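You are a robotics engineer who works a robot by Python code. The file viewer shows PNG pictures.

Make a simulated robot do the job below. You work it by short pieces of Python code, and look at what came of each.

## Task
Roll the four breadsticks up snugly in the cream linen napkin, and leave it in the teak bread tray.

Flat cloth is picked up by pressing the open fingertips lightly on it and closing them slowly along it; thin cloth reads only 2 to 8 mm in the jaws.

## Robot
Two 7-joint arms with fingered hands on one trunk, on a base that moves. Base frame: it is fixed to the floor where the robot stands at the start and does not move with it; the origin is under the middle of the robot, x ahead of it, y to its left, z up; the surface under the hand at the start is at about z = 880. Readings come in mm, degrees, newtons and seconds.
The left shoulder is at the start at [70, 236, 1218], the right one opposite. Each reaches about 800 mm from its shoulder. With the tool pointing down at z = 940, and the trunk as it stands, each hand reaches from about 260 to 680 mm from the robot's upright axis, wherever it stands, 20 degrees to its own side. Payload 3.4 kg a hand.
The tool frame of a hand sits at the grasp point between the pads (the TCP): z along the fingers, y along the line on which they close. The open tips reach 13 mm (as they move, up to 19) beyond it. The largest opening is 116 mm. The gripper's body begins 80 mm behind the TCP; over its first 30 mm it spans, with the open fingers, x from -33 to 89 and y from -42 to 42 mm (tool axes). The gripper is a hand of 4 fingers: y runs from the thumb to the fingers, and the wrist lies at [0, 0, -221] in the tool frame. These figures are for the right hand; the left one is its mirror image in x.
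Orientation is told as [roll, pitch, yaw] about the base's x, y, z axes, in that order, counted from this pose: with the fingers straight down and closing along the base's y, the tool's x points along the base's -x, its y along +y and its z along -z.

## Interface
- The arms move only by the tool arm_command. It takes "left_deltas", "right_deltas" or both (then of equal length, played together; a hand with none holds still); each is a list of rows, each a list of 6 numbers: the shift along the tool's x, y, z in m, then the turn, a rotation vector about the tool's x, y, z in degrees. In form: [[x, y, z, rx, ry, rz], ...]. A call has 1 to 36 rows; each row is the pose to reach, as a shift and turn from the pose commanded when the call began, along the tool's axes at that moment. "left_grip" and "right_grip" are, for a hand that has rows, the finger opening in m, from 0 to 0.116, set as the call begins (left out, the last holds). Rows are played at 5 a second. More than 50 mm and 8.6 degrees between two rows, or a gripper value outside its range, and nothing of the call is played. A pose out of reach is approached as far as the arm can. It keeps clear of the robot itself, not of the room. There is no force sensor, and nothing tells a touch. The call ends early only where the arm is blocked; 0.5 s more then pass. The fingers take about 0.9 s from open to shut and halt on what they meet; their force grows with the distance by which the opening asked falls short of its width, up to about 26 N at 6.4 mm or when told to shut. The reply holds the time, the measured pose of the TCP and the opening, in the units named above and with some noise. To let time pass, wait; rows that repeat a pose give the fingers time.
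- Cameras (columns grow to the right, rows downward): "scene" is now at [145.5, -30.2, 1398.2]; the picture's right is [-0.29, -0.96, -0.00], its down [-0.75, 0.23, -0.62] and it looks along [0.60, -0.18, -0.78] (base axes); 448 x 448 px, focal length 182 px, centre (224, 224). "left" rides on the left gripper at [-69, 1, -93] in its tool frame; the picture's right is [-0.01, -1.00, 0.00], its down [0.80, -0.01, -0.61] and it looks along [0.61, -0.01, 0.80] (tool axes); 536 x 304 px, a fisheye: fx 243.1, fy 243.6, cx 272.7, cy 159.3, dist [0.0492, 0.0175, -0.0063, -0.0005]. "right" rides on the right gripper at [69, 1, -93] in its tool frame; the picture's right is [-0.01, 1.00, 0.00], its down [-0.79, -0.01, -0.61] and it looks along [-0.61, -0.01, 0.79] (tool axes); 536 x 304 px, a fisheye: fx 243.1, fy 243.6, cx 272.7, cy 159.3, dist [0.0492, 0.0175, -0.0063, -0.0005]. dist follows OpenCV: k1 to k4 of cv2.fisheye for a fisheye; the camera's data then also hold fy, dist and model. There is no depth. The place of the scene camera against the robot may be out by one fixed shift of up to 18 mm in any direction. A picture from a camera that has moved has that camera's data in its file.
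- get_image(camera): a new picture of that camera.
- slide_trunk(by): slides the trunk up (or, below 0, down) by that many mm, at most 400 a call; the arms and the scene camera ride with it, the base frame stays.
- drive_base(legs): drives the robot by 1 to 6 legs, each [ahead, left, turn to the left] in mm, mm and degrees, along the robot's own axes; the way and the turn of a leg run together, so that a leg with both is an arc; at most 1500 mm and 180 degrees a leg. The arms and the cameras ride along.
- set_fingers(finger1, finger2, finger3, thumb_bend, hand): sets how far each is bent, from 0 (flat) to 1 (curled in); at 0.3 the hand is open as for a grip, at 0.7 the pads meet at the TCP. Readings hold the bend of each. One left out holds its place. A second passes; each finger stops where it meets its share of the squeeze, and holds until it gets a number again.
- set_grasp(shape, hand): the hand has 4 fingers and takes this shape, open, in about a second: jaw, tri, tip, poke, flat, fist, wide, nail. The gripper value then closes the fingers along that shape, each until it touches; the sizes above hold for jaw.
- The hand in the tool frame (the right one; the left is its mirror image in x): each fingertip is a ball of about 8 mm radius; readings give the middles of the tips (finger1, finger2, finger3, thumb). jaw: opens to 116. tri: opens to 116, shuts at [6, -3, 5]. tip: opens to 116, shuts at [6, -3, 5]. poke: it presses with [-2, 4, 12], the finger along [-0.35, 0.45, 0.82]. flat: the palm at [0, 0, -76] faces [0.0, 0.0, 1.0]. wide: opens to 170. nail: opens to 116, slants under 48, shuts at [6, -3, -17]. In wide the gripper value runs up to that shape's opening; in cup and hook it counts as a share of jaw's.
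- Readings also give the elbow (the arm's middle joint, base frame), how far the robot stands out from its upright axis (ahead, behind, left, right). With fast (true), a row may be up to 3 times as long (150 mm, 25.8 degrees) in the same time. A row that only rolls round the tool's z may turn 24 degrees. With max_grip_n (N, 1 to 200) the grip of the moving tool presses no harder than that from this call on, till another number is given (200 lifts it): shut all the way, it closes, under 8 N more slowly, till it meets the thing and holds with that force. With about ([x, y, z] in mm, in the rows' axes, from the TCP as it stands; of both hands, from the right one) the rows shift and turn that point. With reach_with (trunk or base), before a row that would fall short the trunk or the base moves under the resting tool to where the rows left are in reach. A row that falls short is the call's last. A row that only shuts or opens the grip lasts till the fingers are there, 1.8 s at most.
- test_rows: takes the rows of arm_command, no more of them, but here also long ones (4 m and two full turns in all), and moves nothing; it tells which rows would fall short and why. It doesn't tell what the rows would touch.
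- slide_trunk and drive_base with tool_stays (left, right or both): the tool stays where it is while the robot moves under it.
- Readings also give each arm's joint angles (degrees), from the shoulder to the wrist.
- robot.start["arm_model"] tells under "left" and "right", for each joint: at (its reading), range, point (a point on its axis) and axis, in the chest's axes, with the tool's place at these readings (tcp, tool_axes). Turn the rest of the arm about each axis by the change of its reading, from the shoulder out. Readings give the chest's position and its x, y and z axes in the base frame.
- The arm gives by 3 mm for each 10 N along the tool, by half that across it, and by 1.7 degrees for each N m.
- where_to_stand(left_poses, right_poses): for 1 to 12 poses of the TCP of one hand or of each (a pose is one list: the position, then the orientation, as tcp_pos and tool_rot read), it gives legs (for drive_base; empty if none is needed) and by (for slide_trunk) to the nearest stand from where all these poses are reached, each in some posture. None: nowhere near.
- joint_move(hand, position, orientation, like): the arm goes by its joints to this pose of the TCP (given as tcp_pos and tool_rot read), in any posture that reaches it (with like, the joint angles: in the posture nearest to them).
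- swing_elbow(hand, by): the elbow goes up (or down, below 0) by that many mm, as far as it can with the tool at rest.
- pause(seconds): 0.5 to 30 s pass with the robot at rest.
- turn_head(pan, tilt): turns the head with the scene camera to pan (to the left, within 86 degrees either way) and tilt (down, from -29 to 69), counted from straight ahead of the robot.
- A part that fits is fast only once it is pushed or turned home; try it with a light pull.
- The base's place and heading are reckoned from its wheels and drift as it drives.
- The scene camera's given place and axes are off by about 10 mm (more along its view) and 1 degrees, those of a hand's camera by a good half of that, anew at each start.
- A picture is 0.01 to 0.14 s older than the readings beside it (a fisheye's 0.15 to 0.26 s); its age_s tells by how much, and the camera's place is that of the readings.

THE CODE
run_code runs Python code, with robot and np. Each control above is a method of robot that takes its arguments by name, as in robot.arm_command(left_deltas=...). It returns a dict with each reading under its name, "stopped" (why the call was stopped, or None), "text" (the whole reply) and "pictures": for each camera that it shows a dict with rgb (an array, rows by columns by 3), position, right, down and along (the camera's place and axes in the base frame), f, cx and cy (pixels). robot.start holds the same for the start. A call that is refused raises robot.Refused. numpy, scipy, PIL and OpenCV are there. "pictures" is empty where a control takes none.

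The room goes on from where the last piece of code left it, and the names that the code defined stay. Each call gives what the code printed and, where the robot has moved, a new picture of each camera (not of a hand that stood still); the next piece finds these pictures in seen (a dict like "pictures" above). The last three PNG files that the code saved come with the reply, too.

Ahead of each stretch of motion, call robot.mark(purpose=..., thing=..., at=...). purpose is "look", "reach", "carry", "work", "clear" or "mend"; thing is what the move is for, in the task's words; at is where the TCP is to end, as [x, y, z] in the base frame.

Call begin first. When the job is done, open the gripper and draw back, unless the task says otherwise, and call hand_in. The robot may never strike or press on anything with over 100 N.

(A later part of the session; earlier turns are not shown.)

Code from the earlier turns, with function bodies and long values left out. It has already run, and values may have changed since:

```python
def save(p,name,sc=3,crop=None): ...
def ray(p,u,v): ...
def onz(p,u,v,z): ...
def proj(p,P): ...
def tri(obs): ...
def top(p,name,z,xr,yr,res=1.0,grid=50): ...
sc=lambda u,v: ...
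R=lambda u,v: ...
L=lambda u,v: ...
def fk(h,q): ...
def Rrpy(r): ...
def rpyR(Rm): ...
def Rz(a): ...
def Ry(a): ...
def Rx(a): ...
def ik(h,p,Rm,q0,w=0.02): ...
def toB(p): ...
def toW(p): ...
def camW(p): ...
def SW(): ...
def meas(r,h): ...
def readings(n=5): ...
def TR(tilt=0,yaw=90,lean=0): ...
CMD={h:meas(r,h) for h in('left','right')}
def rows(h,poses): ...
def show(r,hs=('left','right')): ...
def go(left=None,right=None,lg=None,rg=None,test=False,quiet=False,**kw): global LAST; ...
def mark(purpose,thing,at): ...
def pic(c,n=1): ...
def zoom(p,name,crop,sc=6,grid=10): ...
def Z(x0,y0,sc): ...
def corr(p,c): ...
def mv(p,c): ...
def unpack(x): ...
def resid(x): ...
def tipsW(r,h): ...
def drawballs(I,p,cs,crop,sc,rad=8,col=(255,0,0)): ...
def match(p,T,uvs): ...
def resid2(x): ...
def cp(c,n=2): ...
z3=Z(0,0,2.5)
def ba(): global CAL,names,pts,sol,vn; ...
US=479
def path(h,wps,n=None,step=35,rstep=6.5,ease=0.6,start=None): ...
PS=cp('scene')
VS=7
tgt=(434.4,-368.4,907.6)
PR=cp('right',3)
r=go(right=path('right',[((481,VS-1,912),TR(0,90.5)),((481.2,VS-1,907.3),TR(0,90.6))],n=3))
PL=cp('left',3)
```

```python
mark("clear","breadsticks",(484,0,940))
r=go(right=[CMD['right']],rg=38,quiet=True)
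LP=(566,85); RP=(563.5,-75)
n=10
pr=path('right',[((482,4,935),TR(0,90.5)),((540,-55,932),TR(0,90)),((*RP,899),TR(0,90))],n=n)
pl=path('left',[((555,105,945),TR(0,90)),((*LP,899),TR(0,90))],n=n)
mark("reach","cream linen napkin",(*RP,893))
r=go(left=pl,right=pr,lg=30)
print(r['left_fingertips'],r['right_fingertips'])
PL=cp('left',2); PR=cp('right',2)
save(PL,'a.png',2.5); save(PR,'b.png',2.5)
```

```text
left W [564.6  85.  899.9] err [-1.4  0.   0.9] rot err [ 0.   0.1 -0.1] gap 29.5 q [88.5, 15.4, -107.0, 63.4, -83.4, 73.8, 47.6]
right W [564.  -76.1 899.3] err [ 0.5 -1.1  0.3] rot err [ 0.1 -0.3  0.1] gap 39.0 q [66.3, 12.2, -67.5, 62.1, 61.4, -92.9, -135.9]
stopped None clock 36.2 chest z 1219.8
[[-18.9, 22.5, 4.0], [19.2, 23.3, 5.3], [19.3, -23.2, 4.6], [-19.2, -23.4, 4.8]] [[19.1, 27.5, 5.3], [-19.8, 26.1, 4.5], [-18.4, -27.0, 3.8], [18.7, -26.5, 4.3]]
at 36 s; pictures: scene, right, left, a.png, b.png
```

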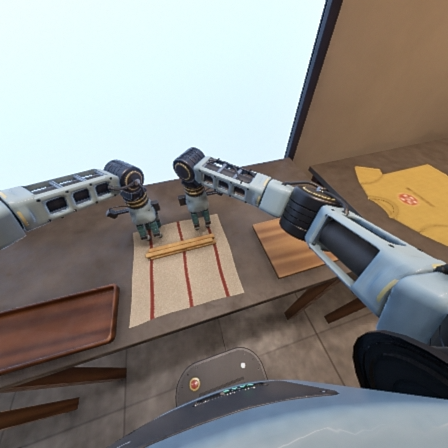

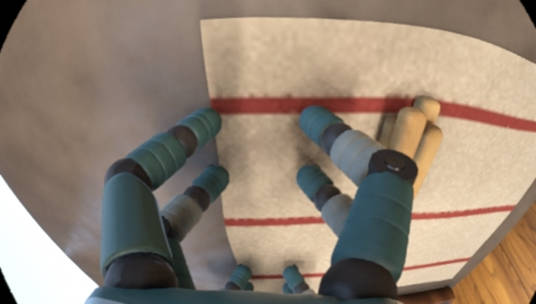

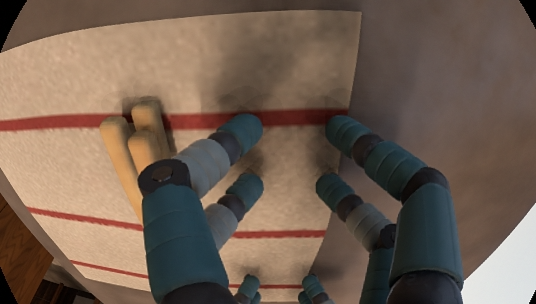

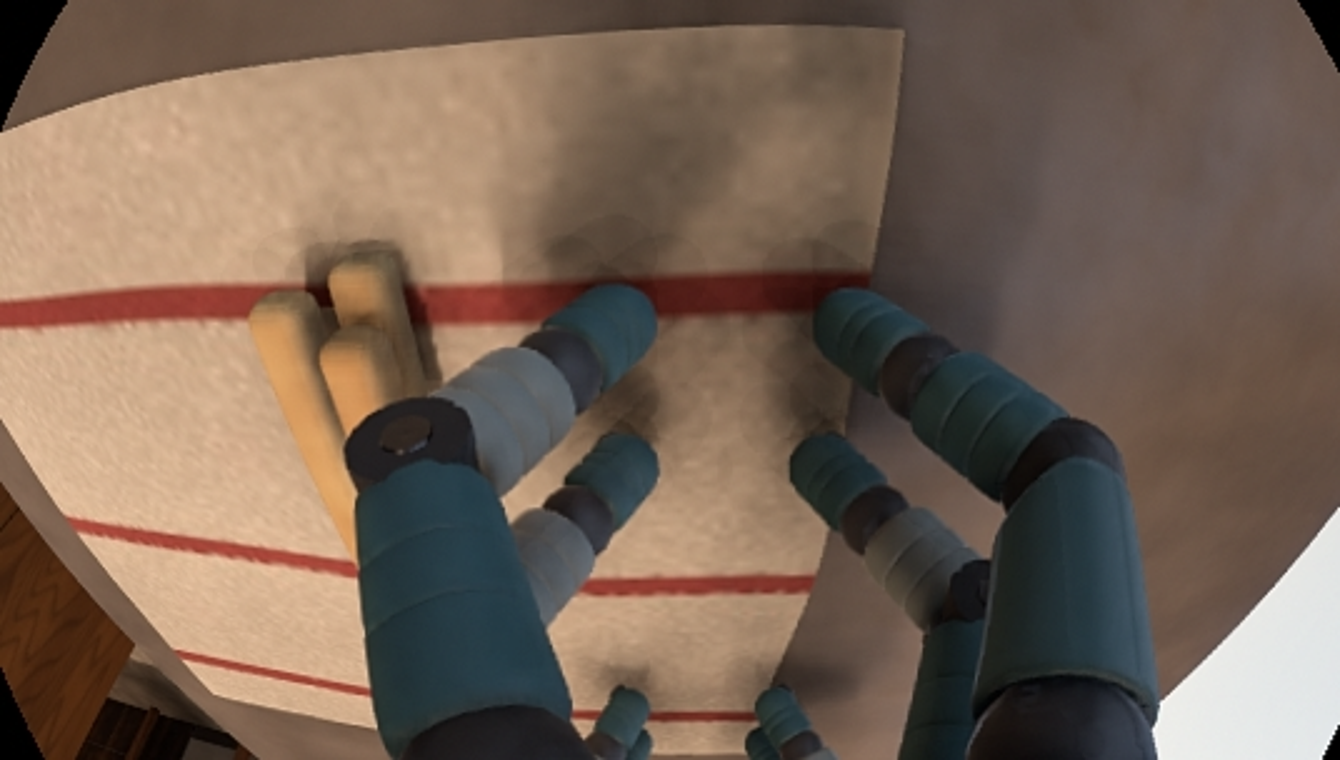

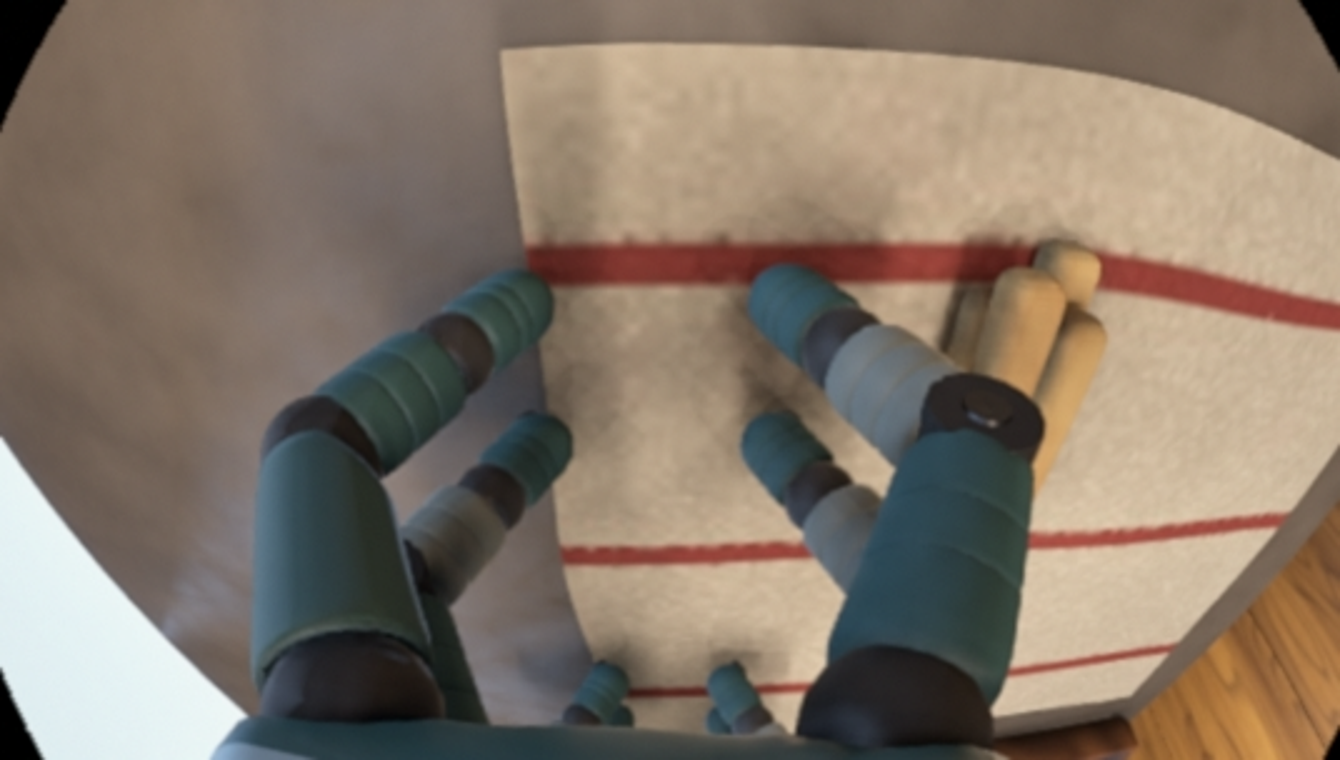

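```python
LP=(565.5,85); RP=(561.5,-75)
r=go(left=path('left',[((*LP,892.4),TR(0,90))],n=3),right=path('right',[((*RP,897),TR(0,90)),((*RP,893),TR(0,90))],n=3),rg=30)
print(r['left_fingertips'],r['right_fingertips'])
```

```text
left W [564.2  86.  893.9] err [-1.3  1.   1.5] rot err [ 0.   0.  -0.2] gap 29.6 q [87.9, 15.2, -107.2, 62.9, -83.7, 73.2, 47.4]
right W [563.1 -75.5 894.9] err [ 1.6 -0.5  1.9] rot err [ 0.1 -0.3  0.1] gap 28.5 q [65.7, 12.4, -67.7, 62.2, 61.1, -92.4, -135.9]
stopped None clock 37.5 chest z 1220.2
[[-18.9, 22.5, 4.0], [19.2, 23.3, 5.3], [19.3, -23.2, 4.6], [-19.2, -23.4, 4.8]] [[19.2, 23.2, 4.9], [-19.2, 23.3, 4.6], [-19.3, -23.4, 5.4], [18.7, -23.2, 4.6]]
at 37 s; pictures: scene, right, left
```

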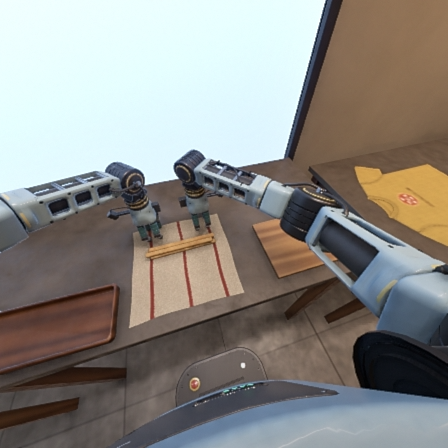

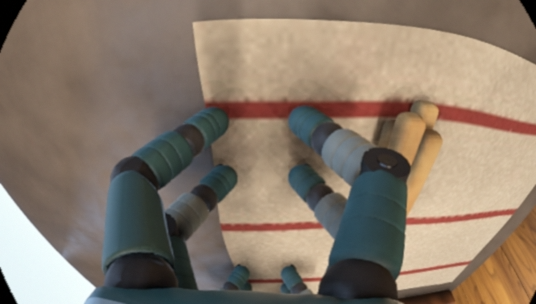

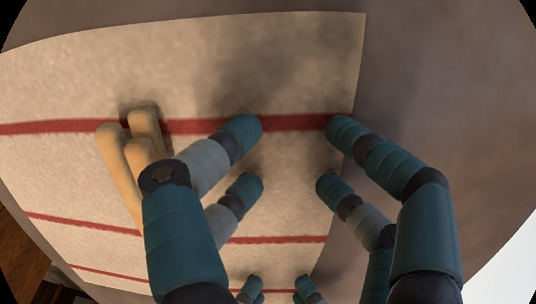

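```python
r=go(left=[((*LP,890.8),TR(0,90))],right=[((*RP,890.8),TR(0,90))])
print(r['left_fingertips'],r['right_fingertips'])
```

```text
left W [564.2  85.9 893.7] err [-1.3  0.9  2.9] rot err [ 0.1 -0.1 -0.1] gap 30.1 q [87.8, 15.0, -107.2, 62.6, -83.8, 73.2, 47.3]
right W [561.9 -76.  894.8] err [ 0.4 -1.   4. ] rot err [ 0.1 -0.3 -0. ] gap 31.2 q [65.7, 12.3, -67.7, 61.9, 61.1, -92.2, -136.0]
stopped None clock 38.1 chest z 1220.3
[[-18.9, 22.5, 4.0], [19.2, 23.3, 5.3], [18.4, -22.9, 3.2], [-19.2, -23.4, 4.8]] [[18.9, 23.8, 3.9], [-19.2, 23.3, 4.6], [-19.3, -23.4, 5.4], [19.2, -22.5, 4.0]]
at 38 s; pictures: scene
```

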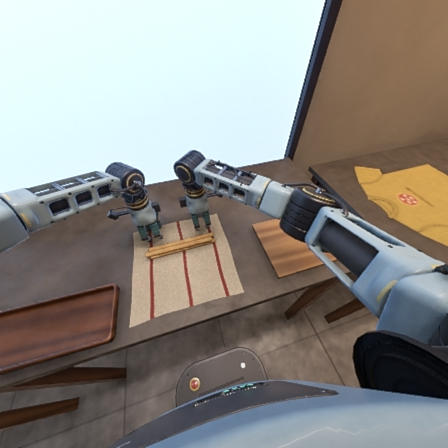

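```python
mark("work","cream linen napkin",(RP[0]-12,RP[1],893))
sh=[1.5,4,6.5,9,11,12]
r=go(left=[((LP[0]-d,LP[1],891.8),TR(0,90)) for d in sh],right=[((RP[0]-d,RP[1],892.3),TR(0,90)) for d in sh],lg=0,rg=0,max_grip_n=7.5)
print(r['left_fingertips'],r['right_fingertips'])
PL=cp('left',2); PR=cp('right',2)
save(PL,'a.png',2.5); save(PR,'b.png',2.5)
```

```text
left W [551.3  86.1 895.5] err [-2.2  1.1  3.7] rot err [ 0.2 -0.1 -0.1] gap 0.0 q [88.5, 17.1, -107.6, 67.4, -84.5, 72.9, 50.0]
right W [549.2 -75.7 895.2] err [-0.3 -0.7  2.9] rot err [ 0.2 -0.2 -0. ] gap 0.0 q [64.5, 14.4, -67.6, 67.0, 61.1, -93.2, -133.6]
stopped None clock 39.9 chest z 1220.2
[[-19.0, 7.9, 4.6], [18.6, 6.0, 5.4], [19.0, -11.1, 3.6], [-19.2, -8.5, 4.7]] [[18.5, 10.8, 5.0], [-19.7, 6.8, 6.0], [-18.4, -9.0, 5.7], [19.6, -4.5, 5.1]]
at 40 s; pictures: scene, right, left, a.png, b.png
```

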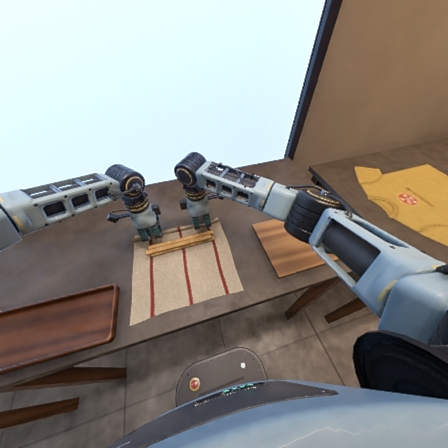

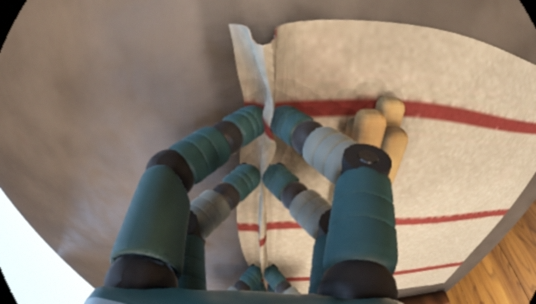

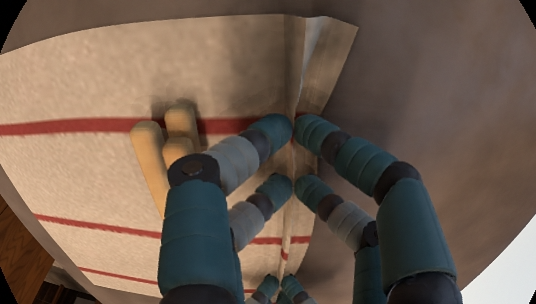

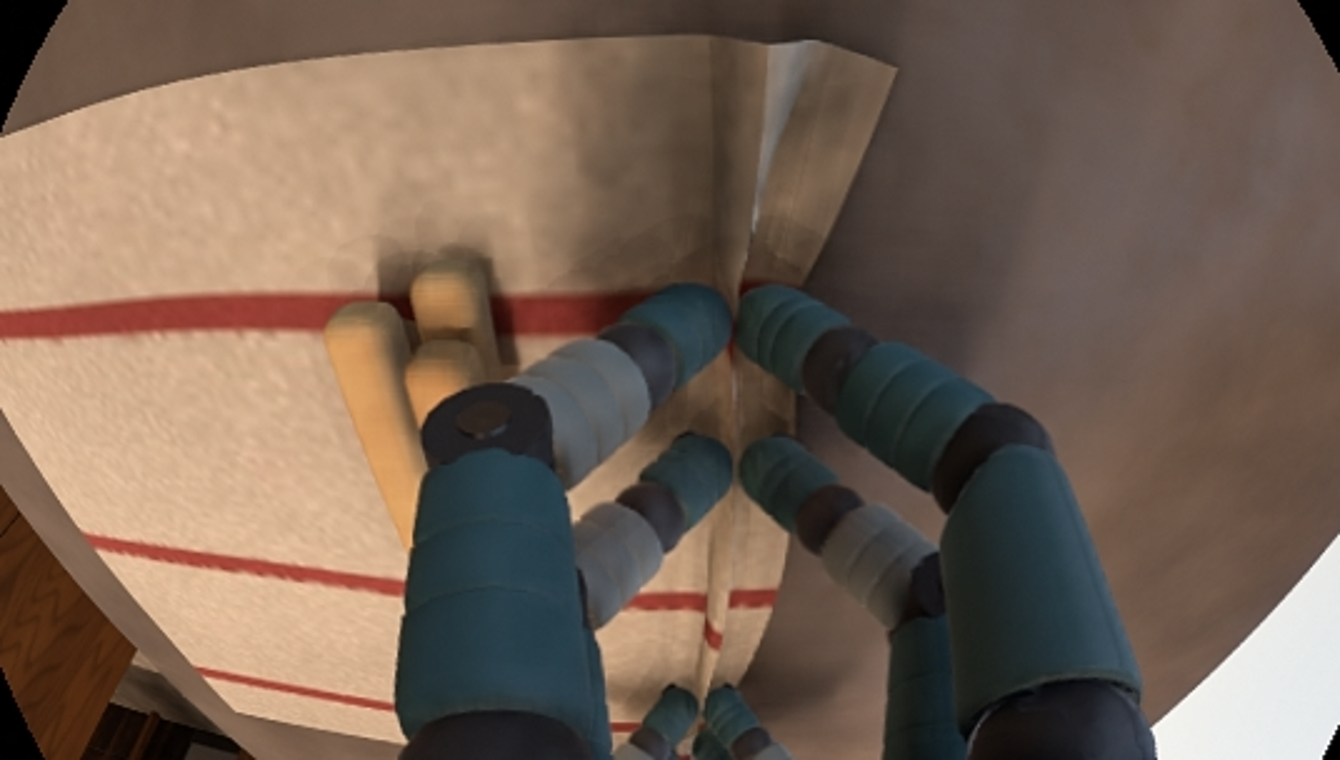

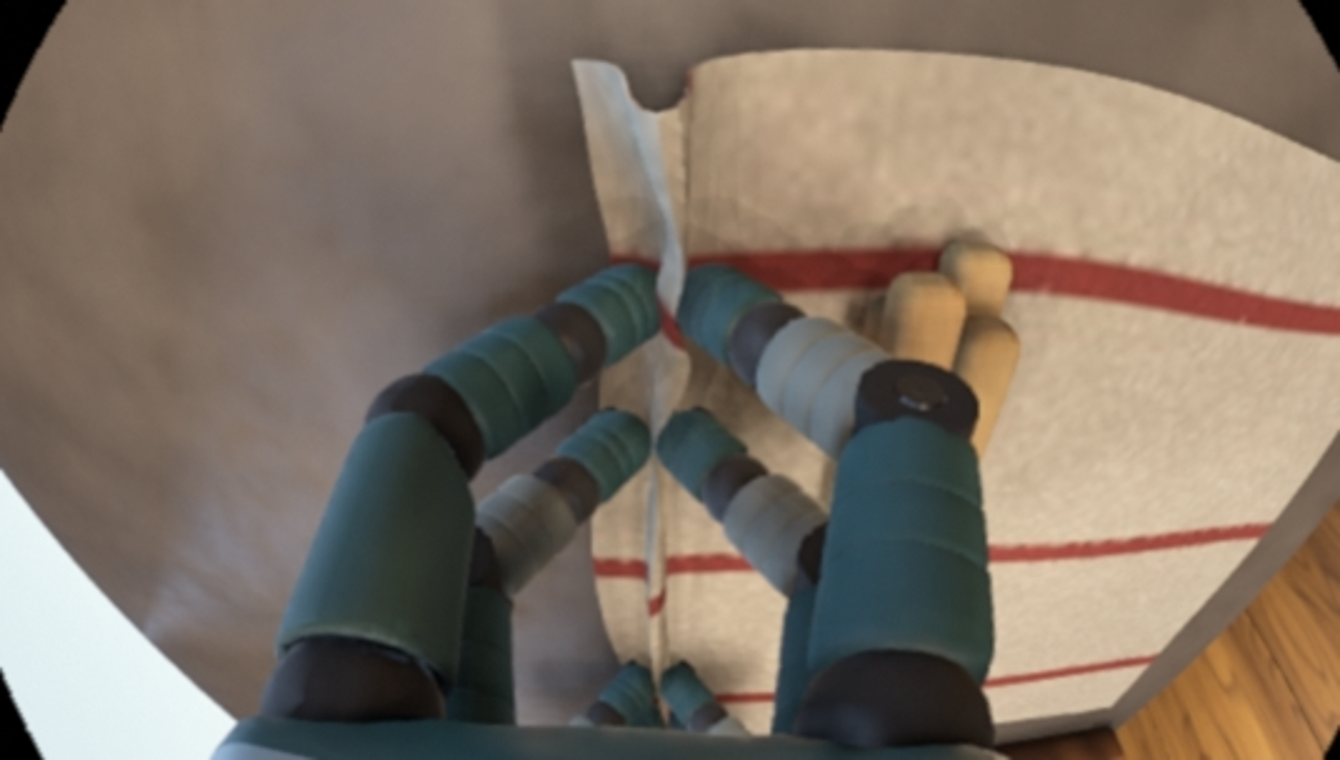

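```python
def pin(u,z,tilt,v,yaw=90,off=5):
    Q=TR(tilt,yaw); return (np.array([u,v,z],float)-Q[:,2]*off,Q)
def both(wps,vl,vr,n=None,dl=(0,0),dr=(0,0),**k):
    a=path('left',[pin(u+dl[0],z+dl[1],t,vl) for u,z,t in wps],n=n,**k)
    b=path('right',[pin(u+dr[0],z+dr[1],t,vr) for u,z,t in wps],n=len(a),**k)
    return dict(left=a,right=b)
mark("work","cream linen napkin",(465,-75,921))
w=both([(546,903,4),(531,921,12),(511,932,22),(496,934,30)],84.5,-74.5,n=9,dl=(2,-1),dr=(0,-1))
r=go(**w)
print(r['left_fingertips'],r['right_fingertips'])
def look(n=2,sc=2.5):
    global PL,PR,PS
    PL=cp('left',n); PR=cp('right',n); PS=cp('scene',n+1)
    save(PL,'a.png',sc); save(PR,'b.png',sc); zoom(PS,'c.png',(110,190,270,335),7)
look()
```

```text
left W [496.   85.3 937.8] err [0.5 0.8 0.5] rot err [0.1 0.3 0.3] gap 0.0 q [101.4, 31.0, -117.8, 115.7, -123.2, 66.2, 96.6]
right W [493.3 -75.8 937.6] err [-0.2 -1.3  0.3] rot err [ 0.   0.2 -0.1] gap 0.0 q [59.7, 33.2, -75.2, 114.9, 36.9, -89.9, -105.5]
stopped None clock 42.6 chest z 1217.9
[[-19.0, 7.9, 4.6], [18.7, 5.2, 3.9], [18.9, -8.7, 5.3], [-19.3, -6.9, 5.1]] [[18.9, 11.1, 4.2], [-19.7, 6.8, 6.0], [-18.4, -9.0, 5.7], [18.5, -3.6, 5.4]]
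at 44 s; pictures: scene, right, left, a.png, b.png, c.png
```

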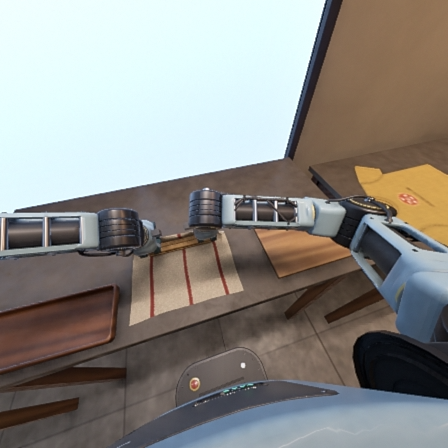

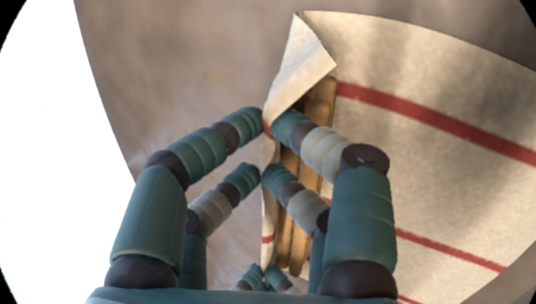

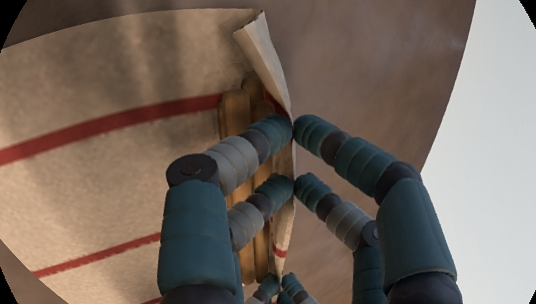

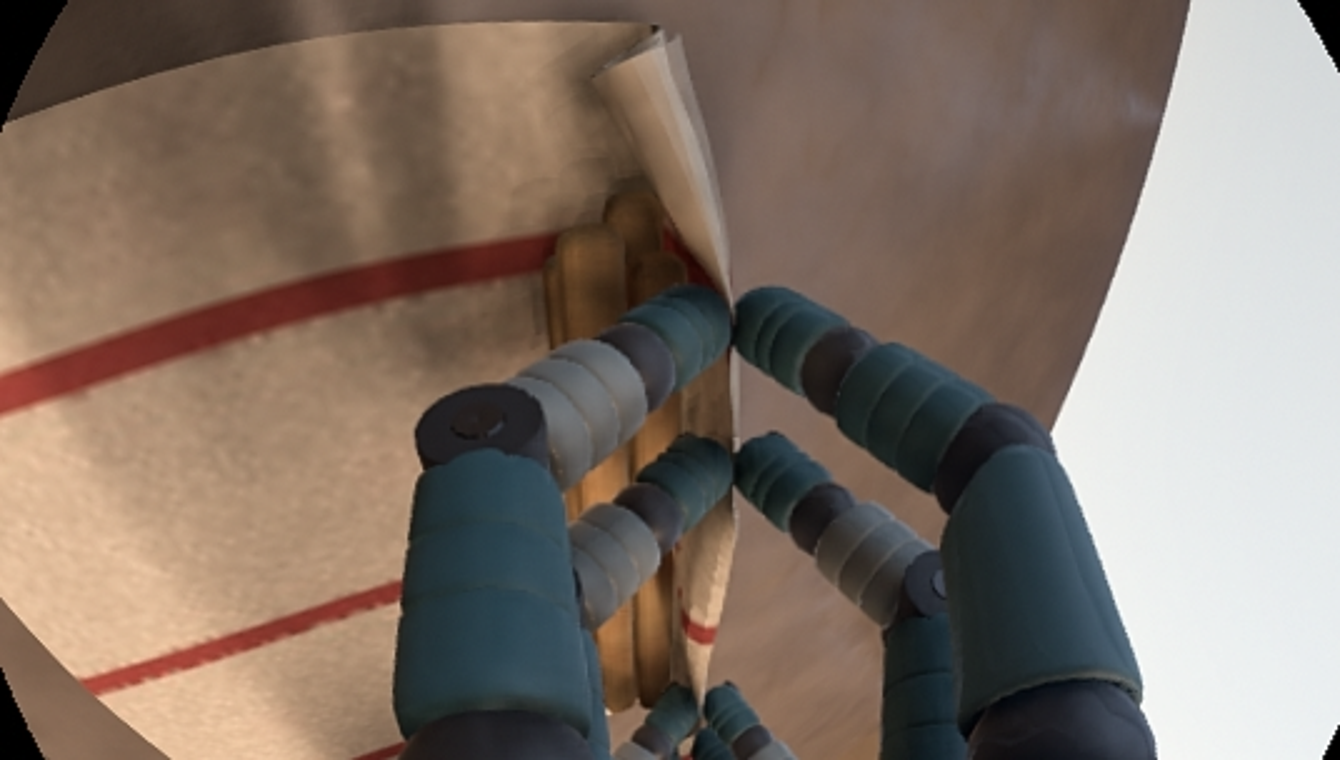

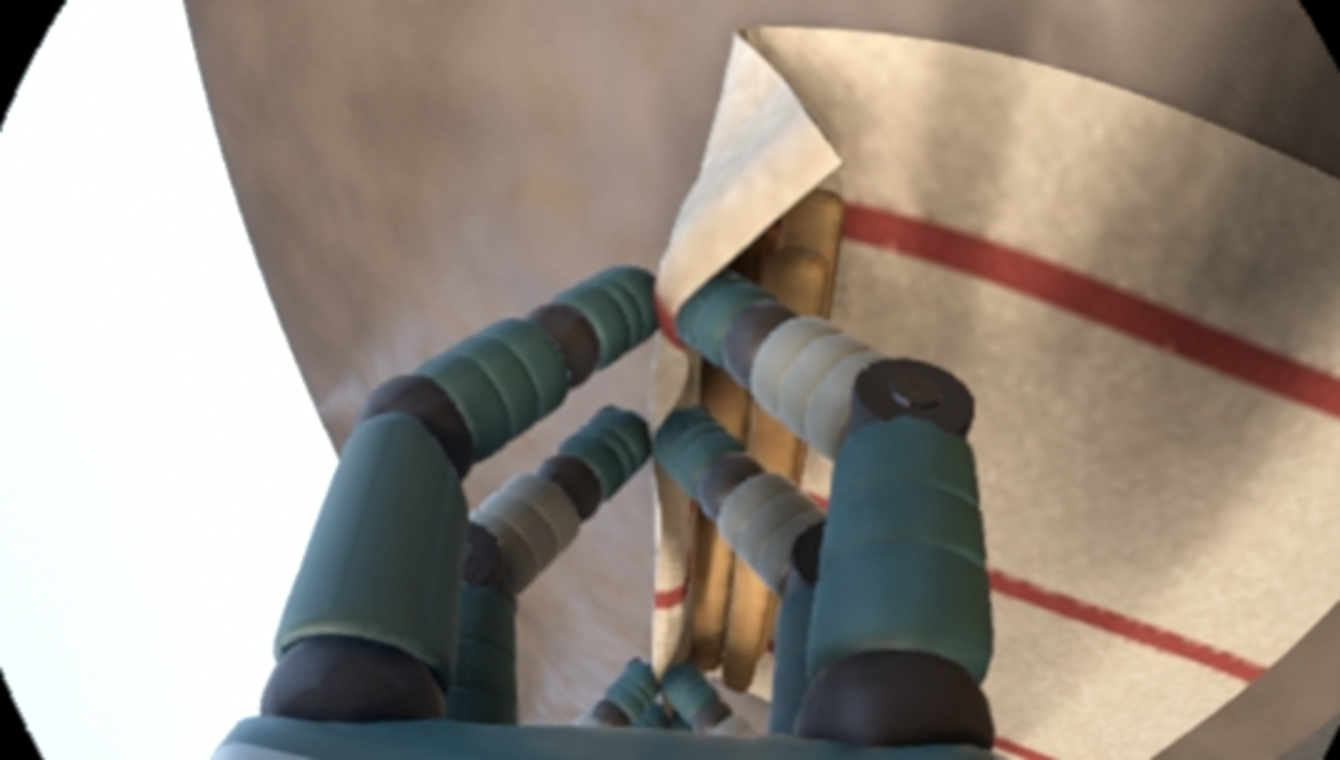

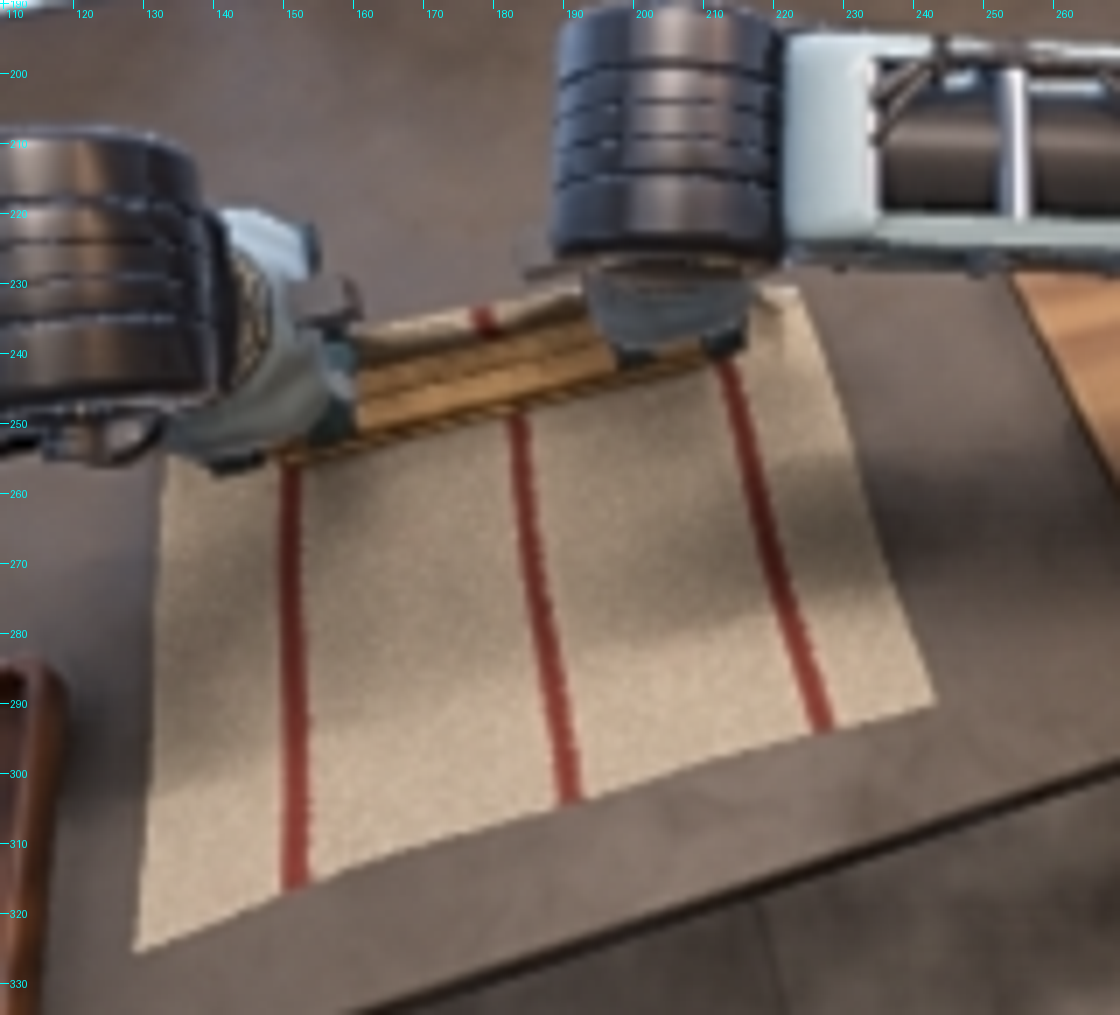

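```python
print('right fold foot',onz(PR,*z3(748,28),881),'left',onz(PL,*z3(655,25),881))
print('near bottom edge R',onz(PR,*z3(845,220),883),' L',onz(PL,*z3(550,245),883))
top(PL,'a.png',905,(420,560),(-150,200),0.3,grid=10)
top(PR,'b.png',905,(420,560),(-170,180),0.3,grid=10)
```

```text
right fold foot [ 499.64710992 -142.91338335  881.        ] left [507.88734421 154.73361842 881.        ]
near bottom edge R [471.69128009 -99.78633865 883.        ]  L [478.38965658 106.08281292 883.        ]
at 44 s; pictures: a.png, b.png
```

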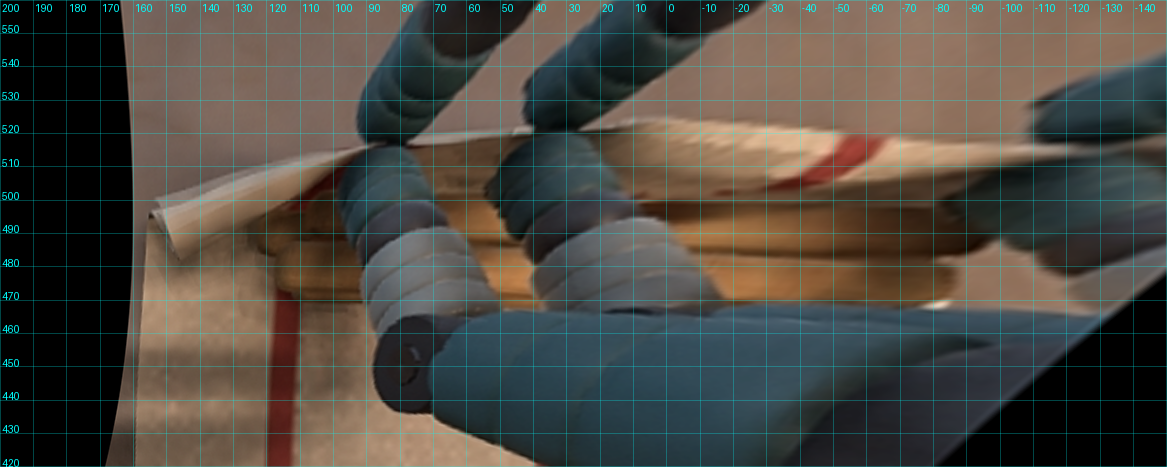

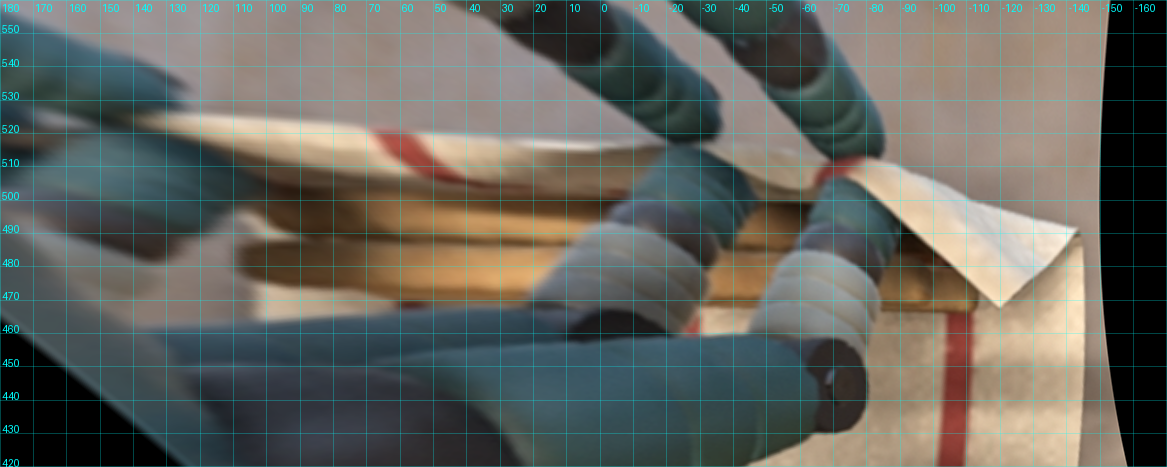

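```python
w=both([(484,930,36),(473,919.5,42)],84.5,-74.5,n=5,dl=(2,0),dr=(-0.5,0))
r=go(**w)
look()
```

```text
left W [469.5  85.6 923.1] err [-2.2  1.1 -0.1] rot err [-0.1 -0.1  0.2] gap 0.0 q [97.9, 29.6, -123.9, 124.9, -146.2, 73.7, 114.5]
right W [468.8 -73.2 922.9] err [-0.4  1.3 -0.3] rot err [ 0.1  0.1 -0.1] gap 0.0 q [55.1, 36.1, -83.2, 123.8, 16.8, -89.1, -96.1]
stopped None clock 47.0 chest z 1219.2
at 48 s; pictures: scene, right, left, a.png, b.png, c.png
```

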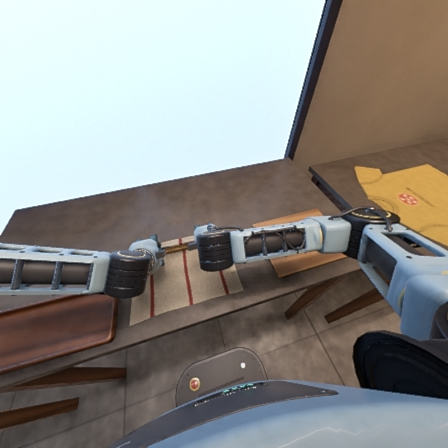

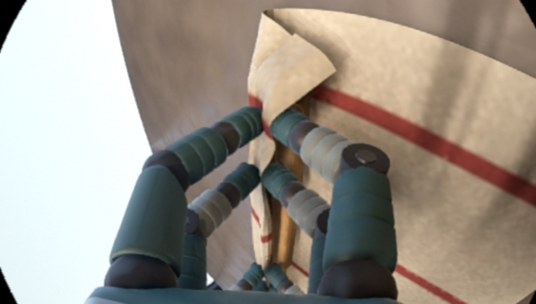

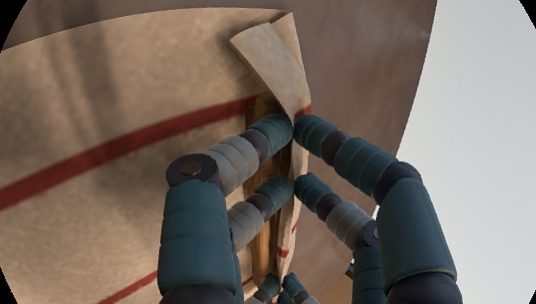

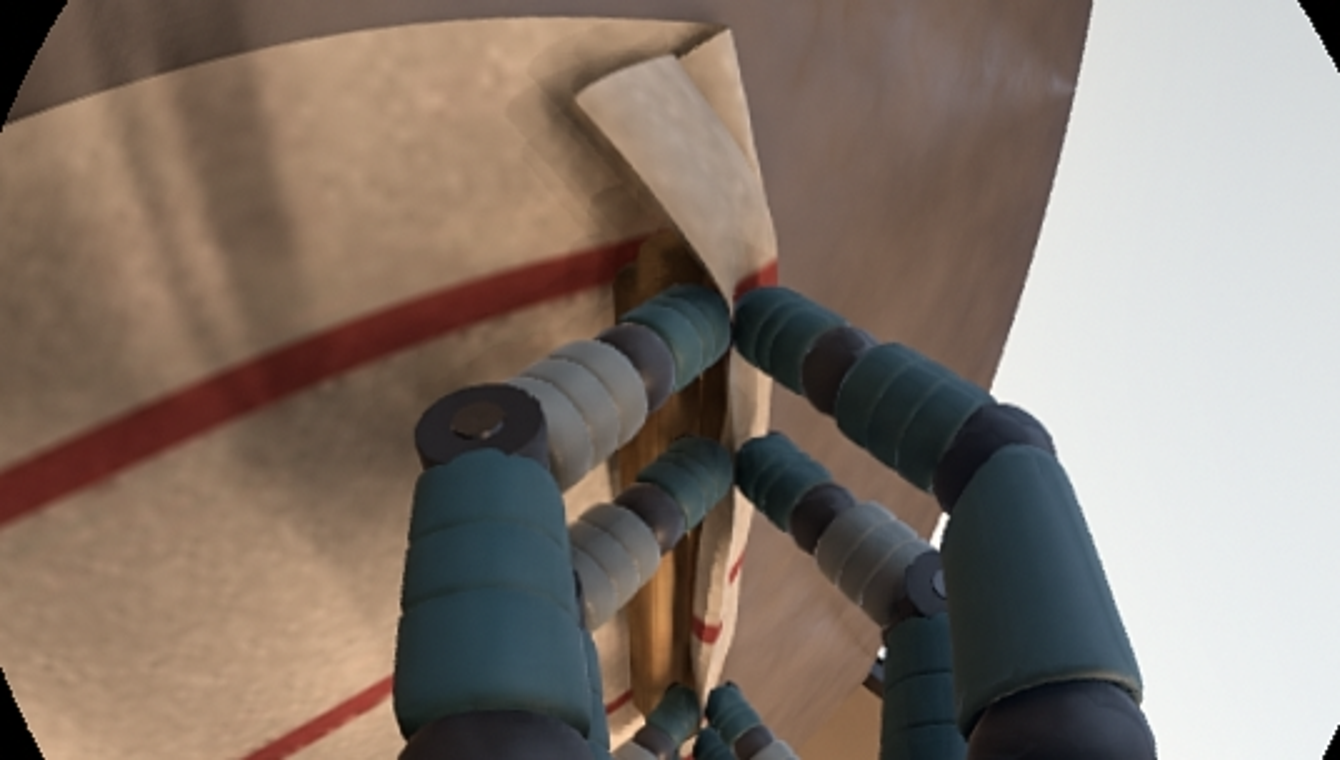

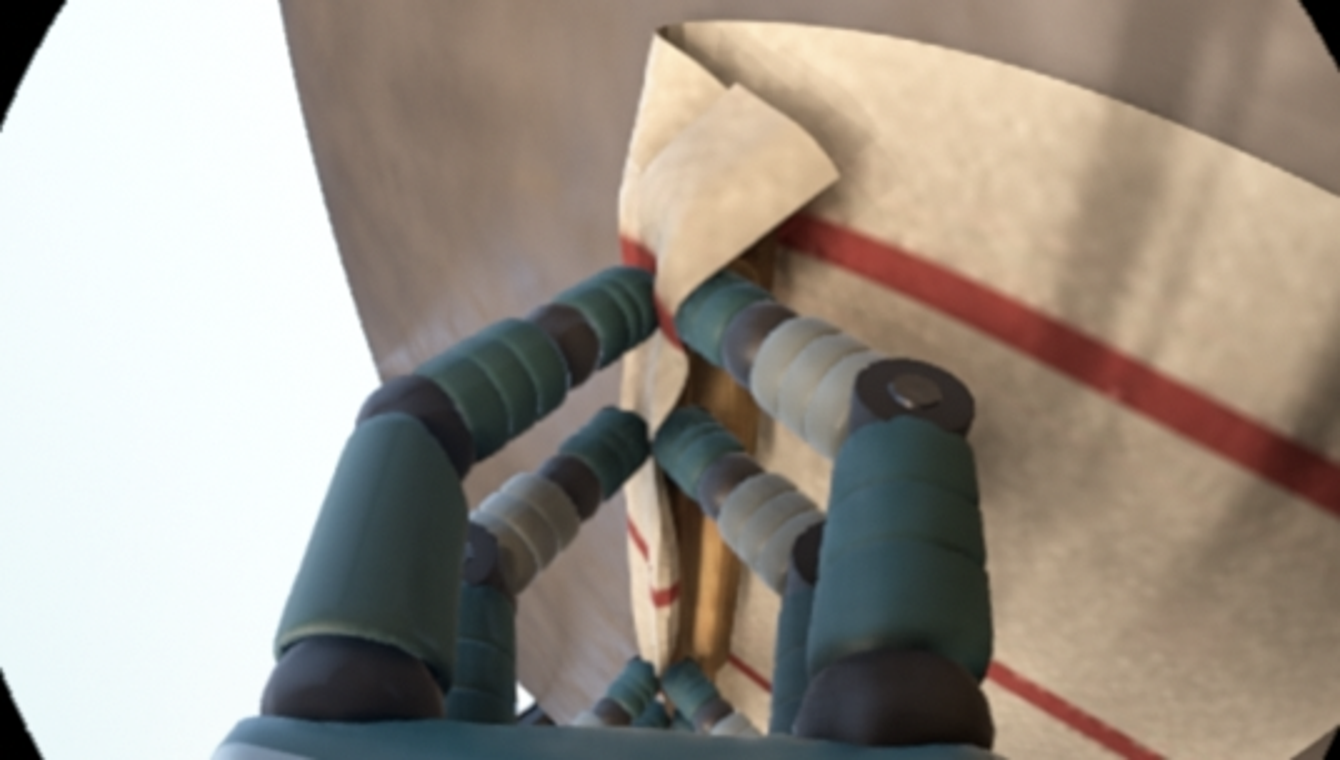

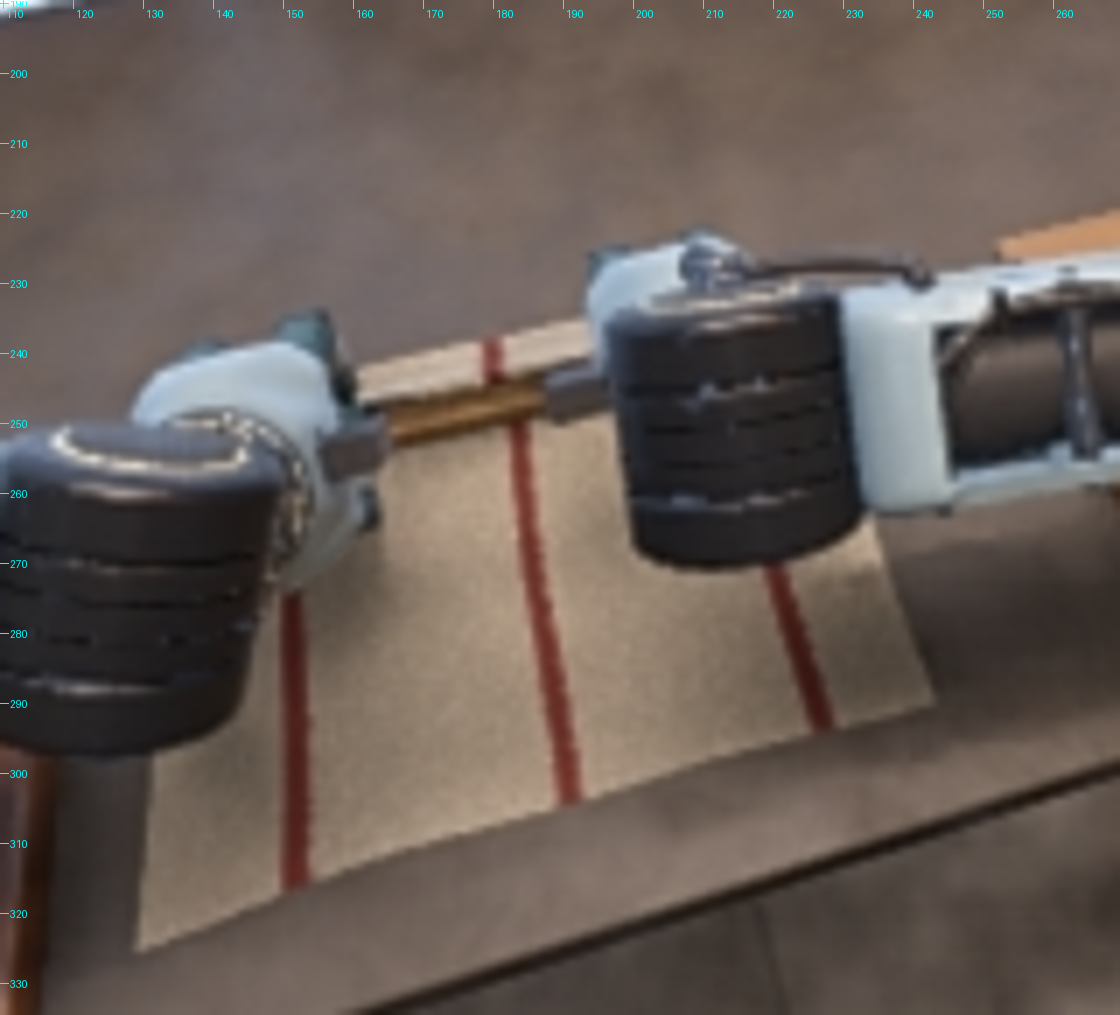

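```python
mark("clear","cream linen napkin",(440,-75,935))
w=both([(470,919,42)],84.5,-74.5,n=1,dl=(2,0),dr=(-0.5,0))
r=go(**w,lg=26,rg=26)
look()
```

```text
left W [467.9  84.6 923.7] err [-0.7  0.1  1. ] rot err [-0.1 -0.1  0.2] gap 23.1 q [97.8, 29.6, -123.9, 125.5, -146.5, 74.2, 114.9]
right W [466.5 -73.7 923.5] err [0.4 0.8 0.8] rot err [ 0.1  0.1 -0.1] gap 23.7 q [54.9, 36.2, -83.4, 124.1, 16.6, -89.3, -95.9]
stopped None clock 49.3 chest z 1219.2
at 49 s; pictures: scene, right, left, a.png, b.png, c.png
```

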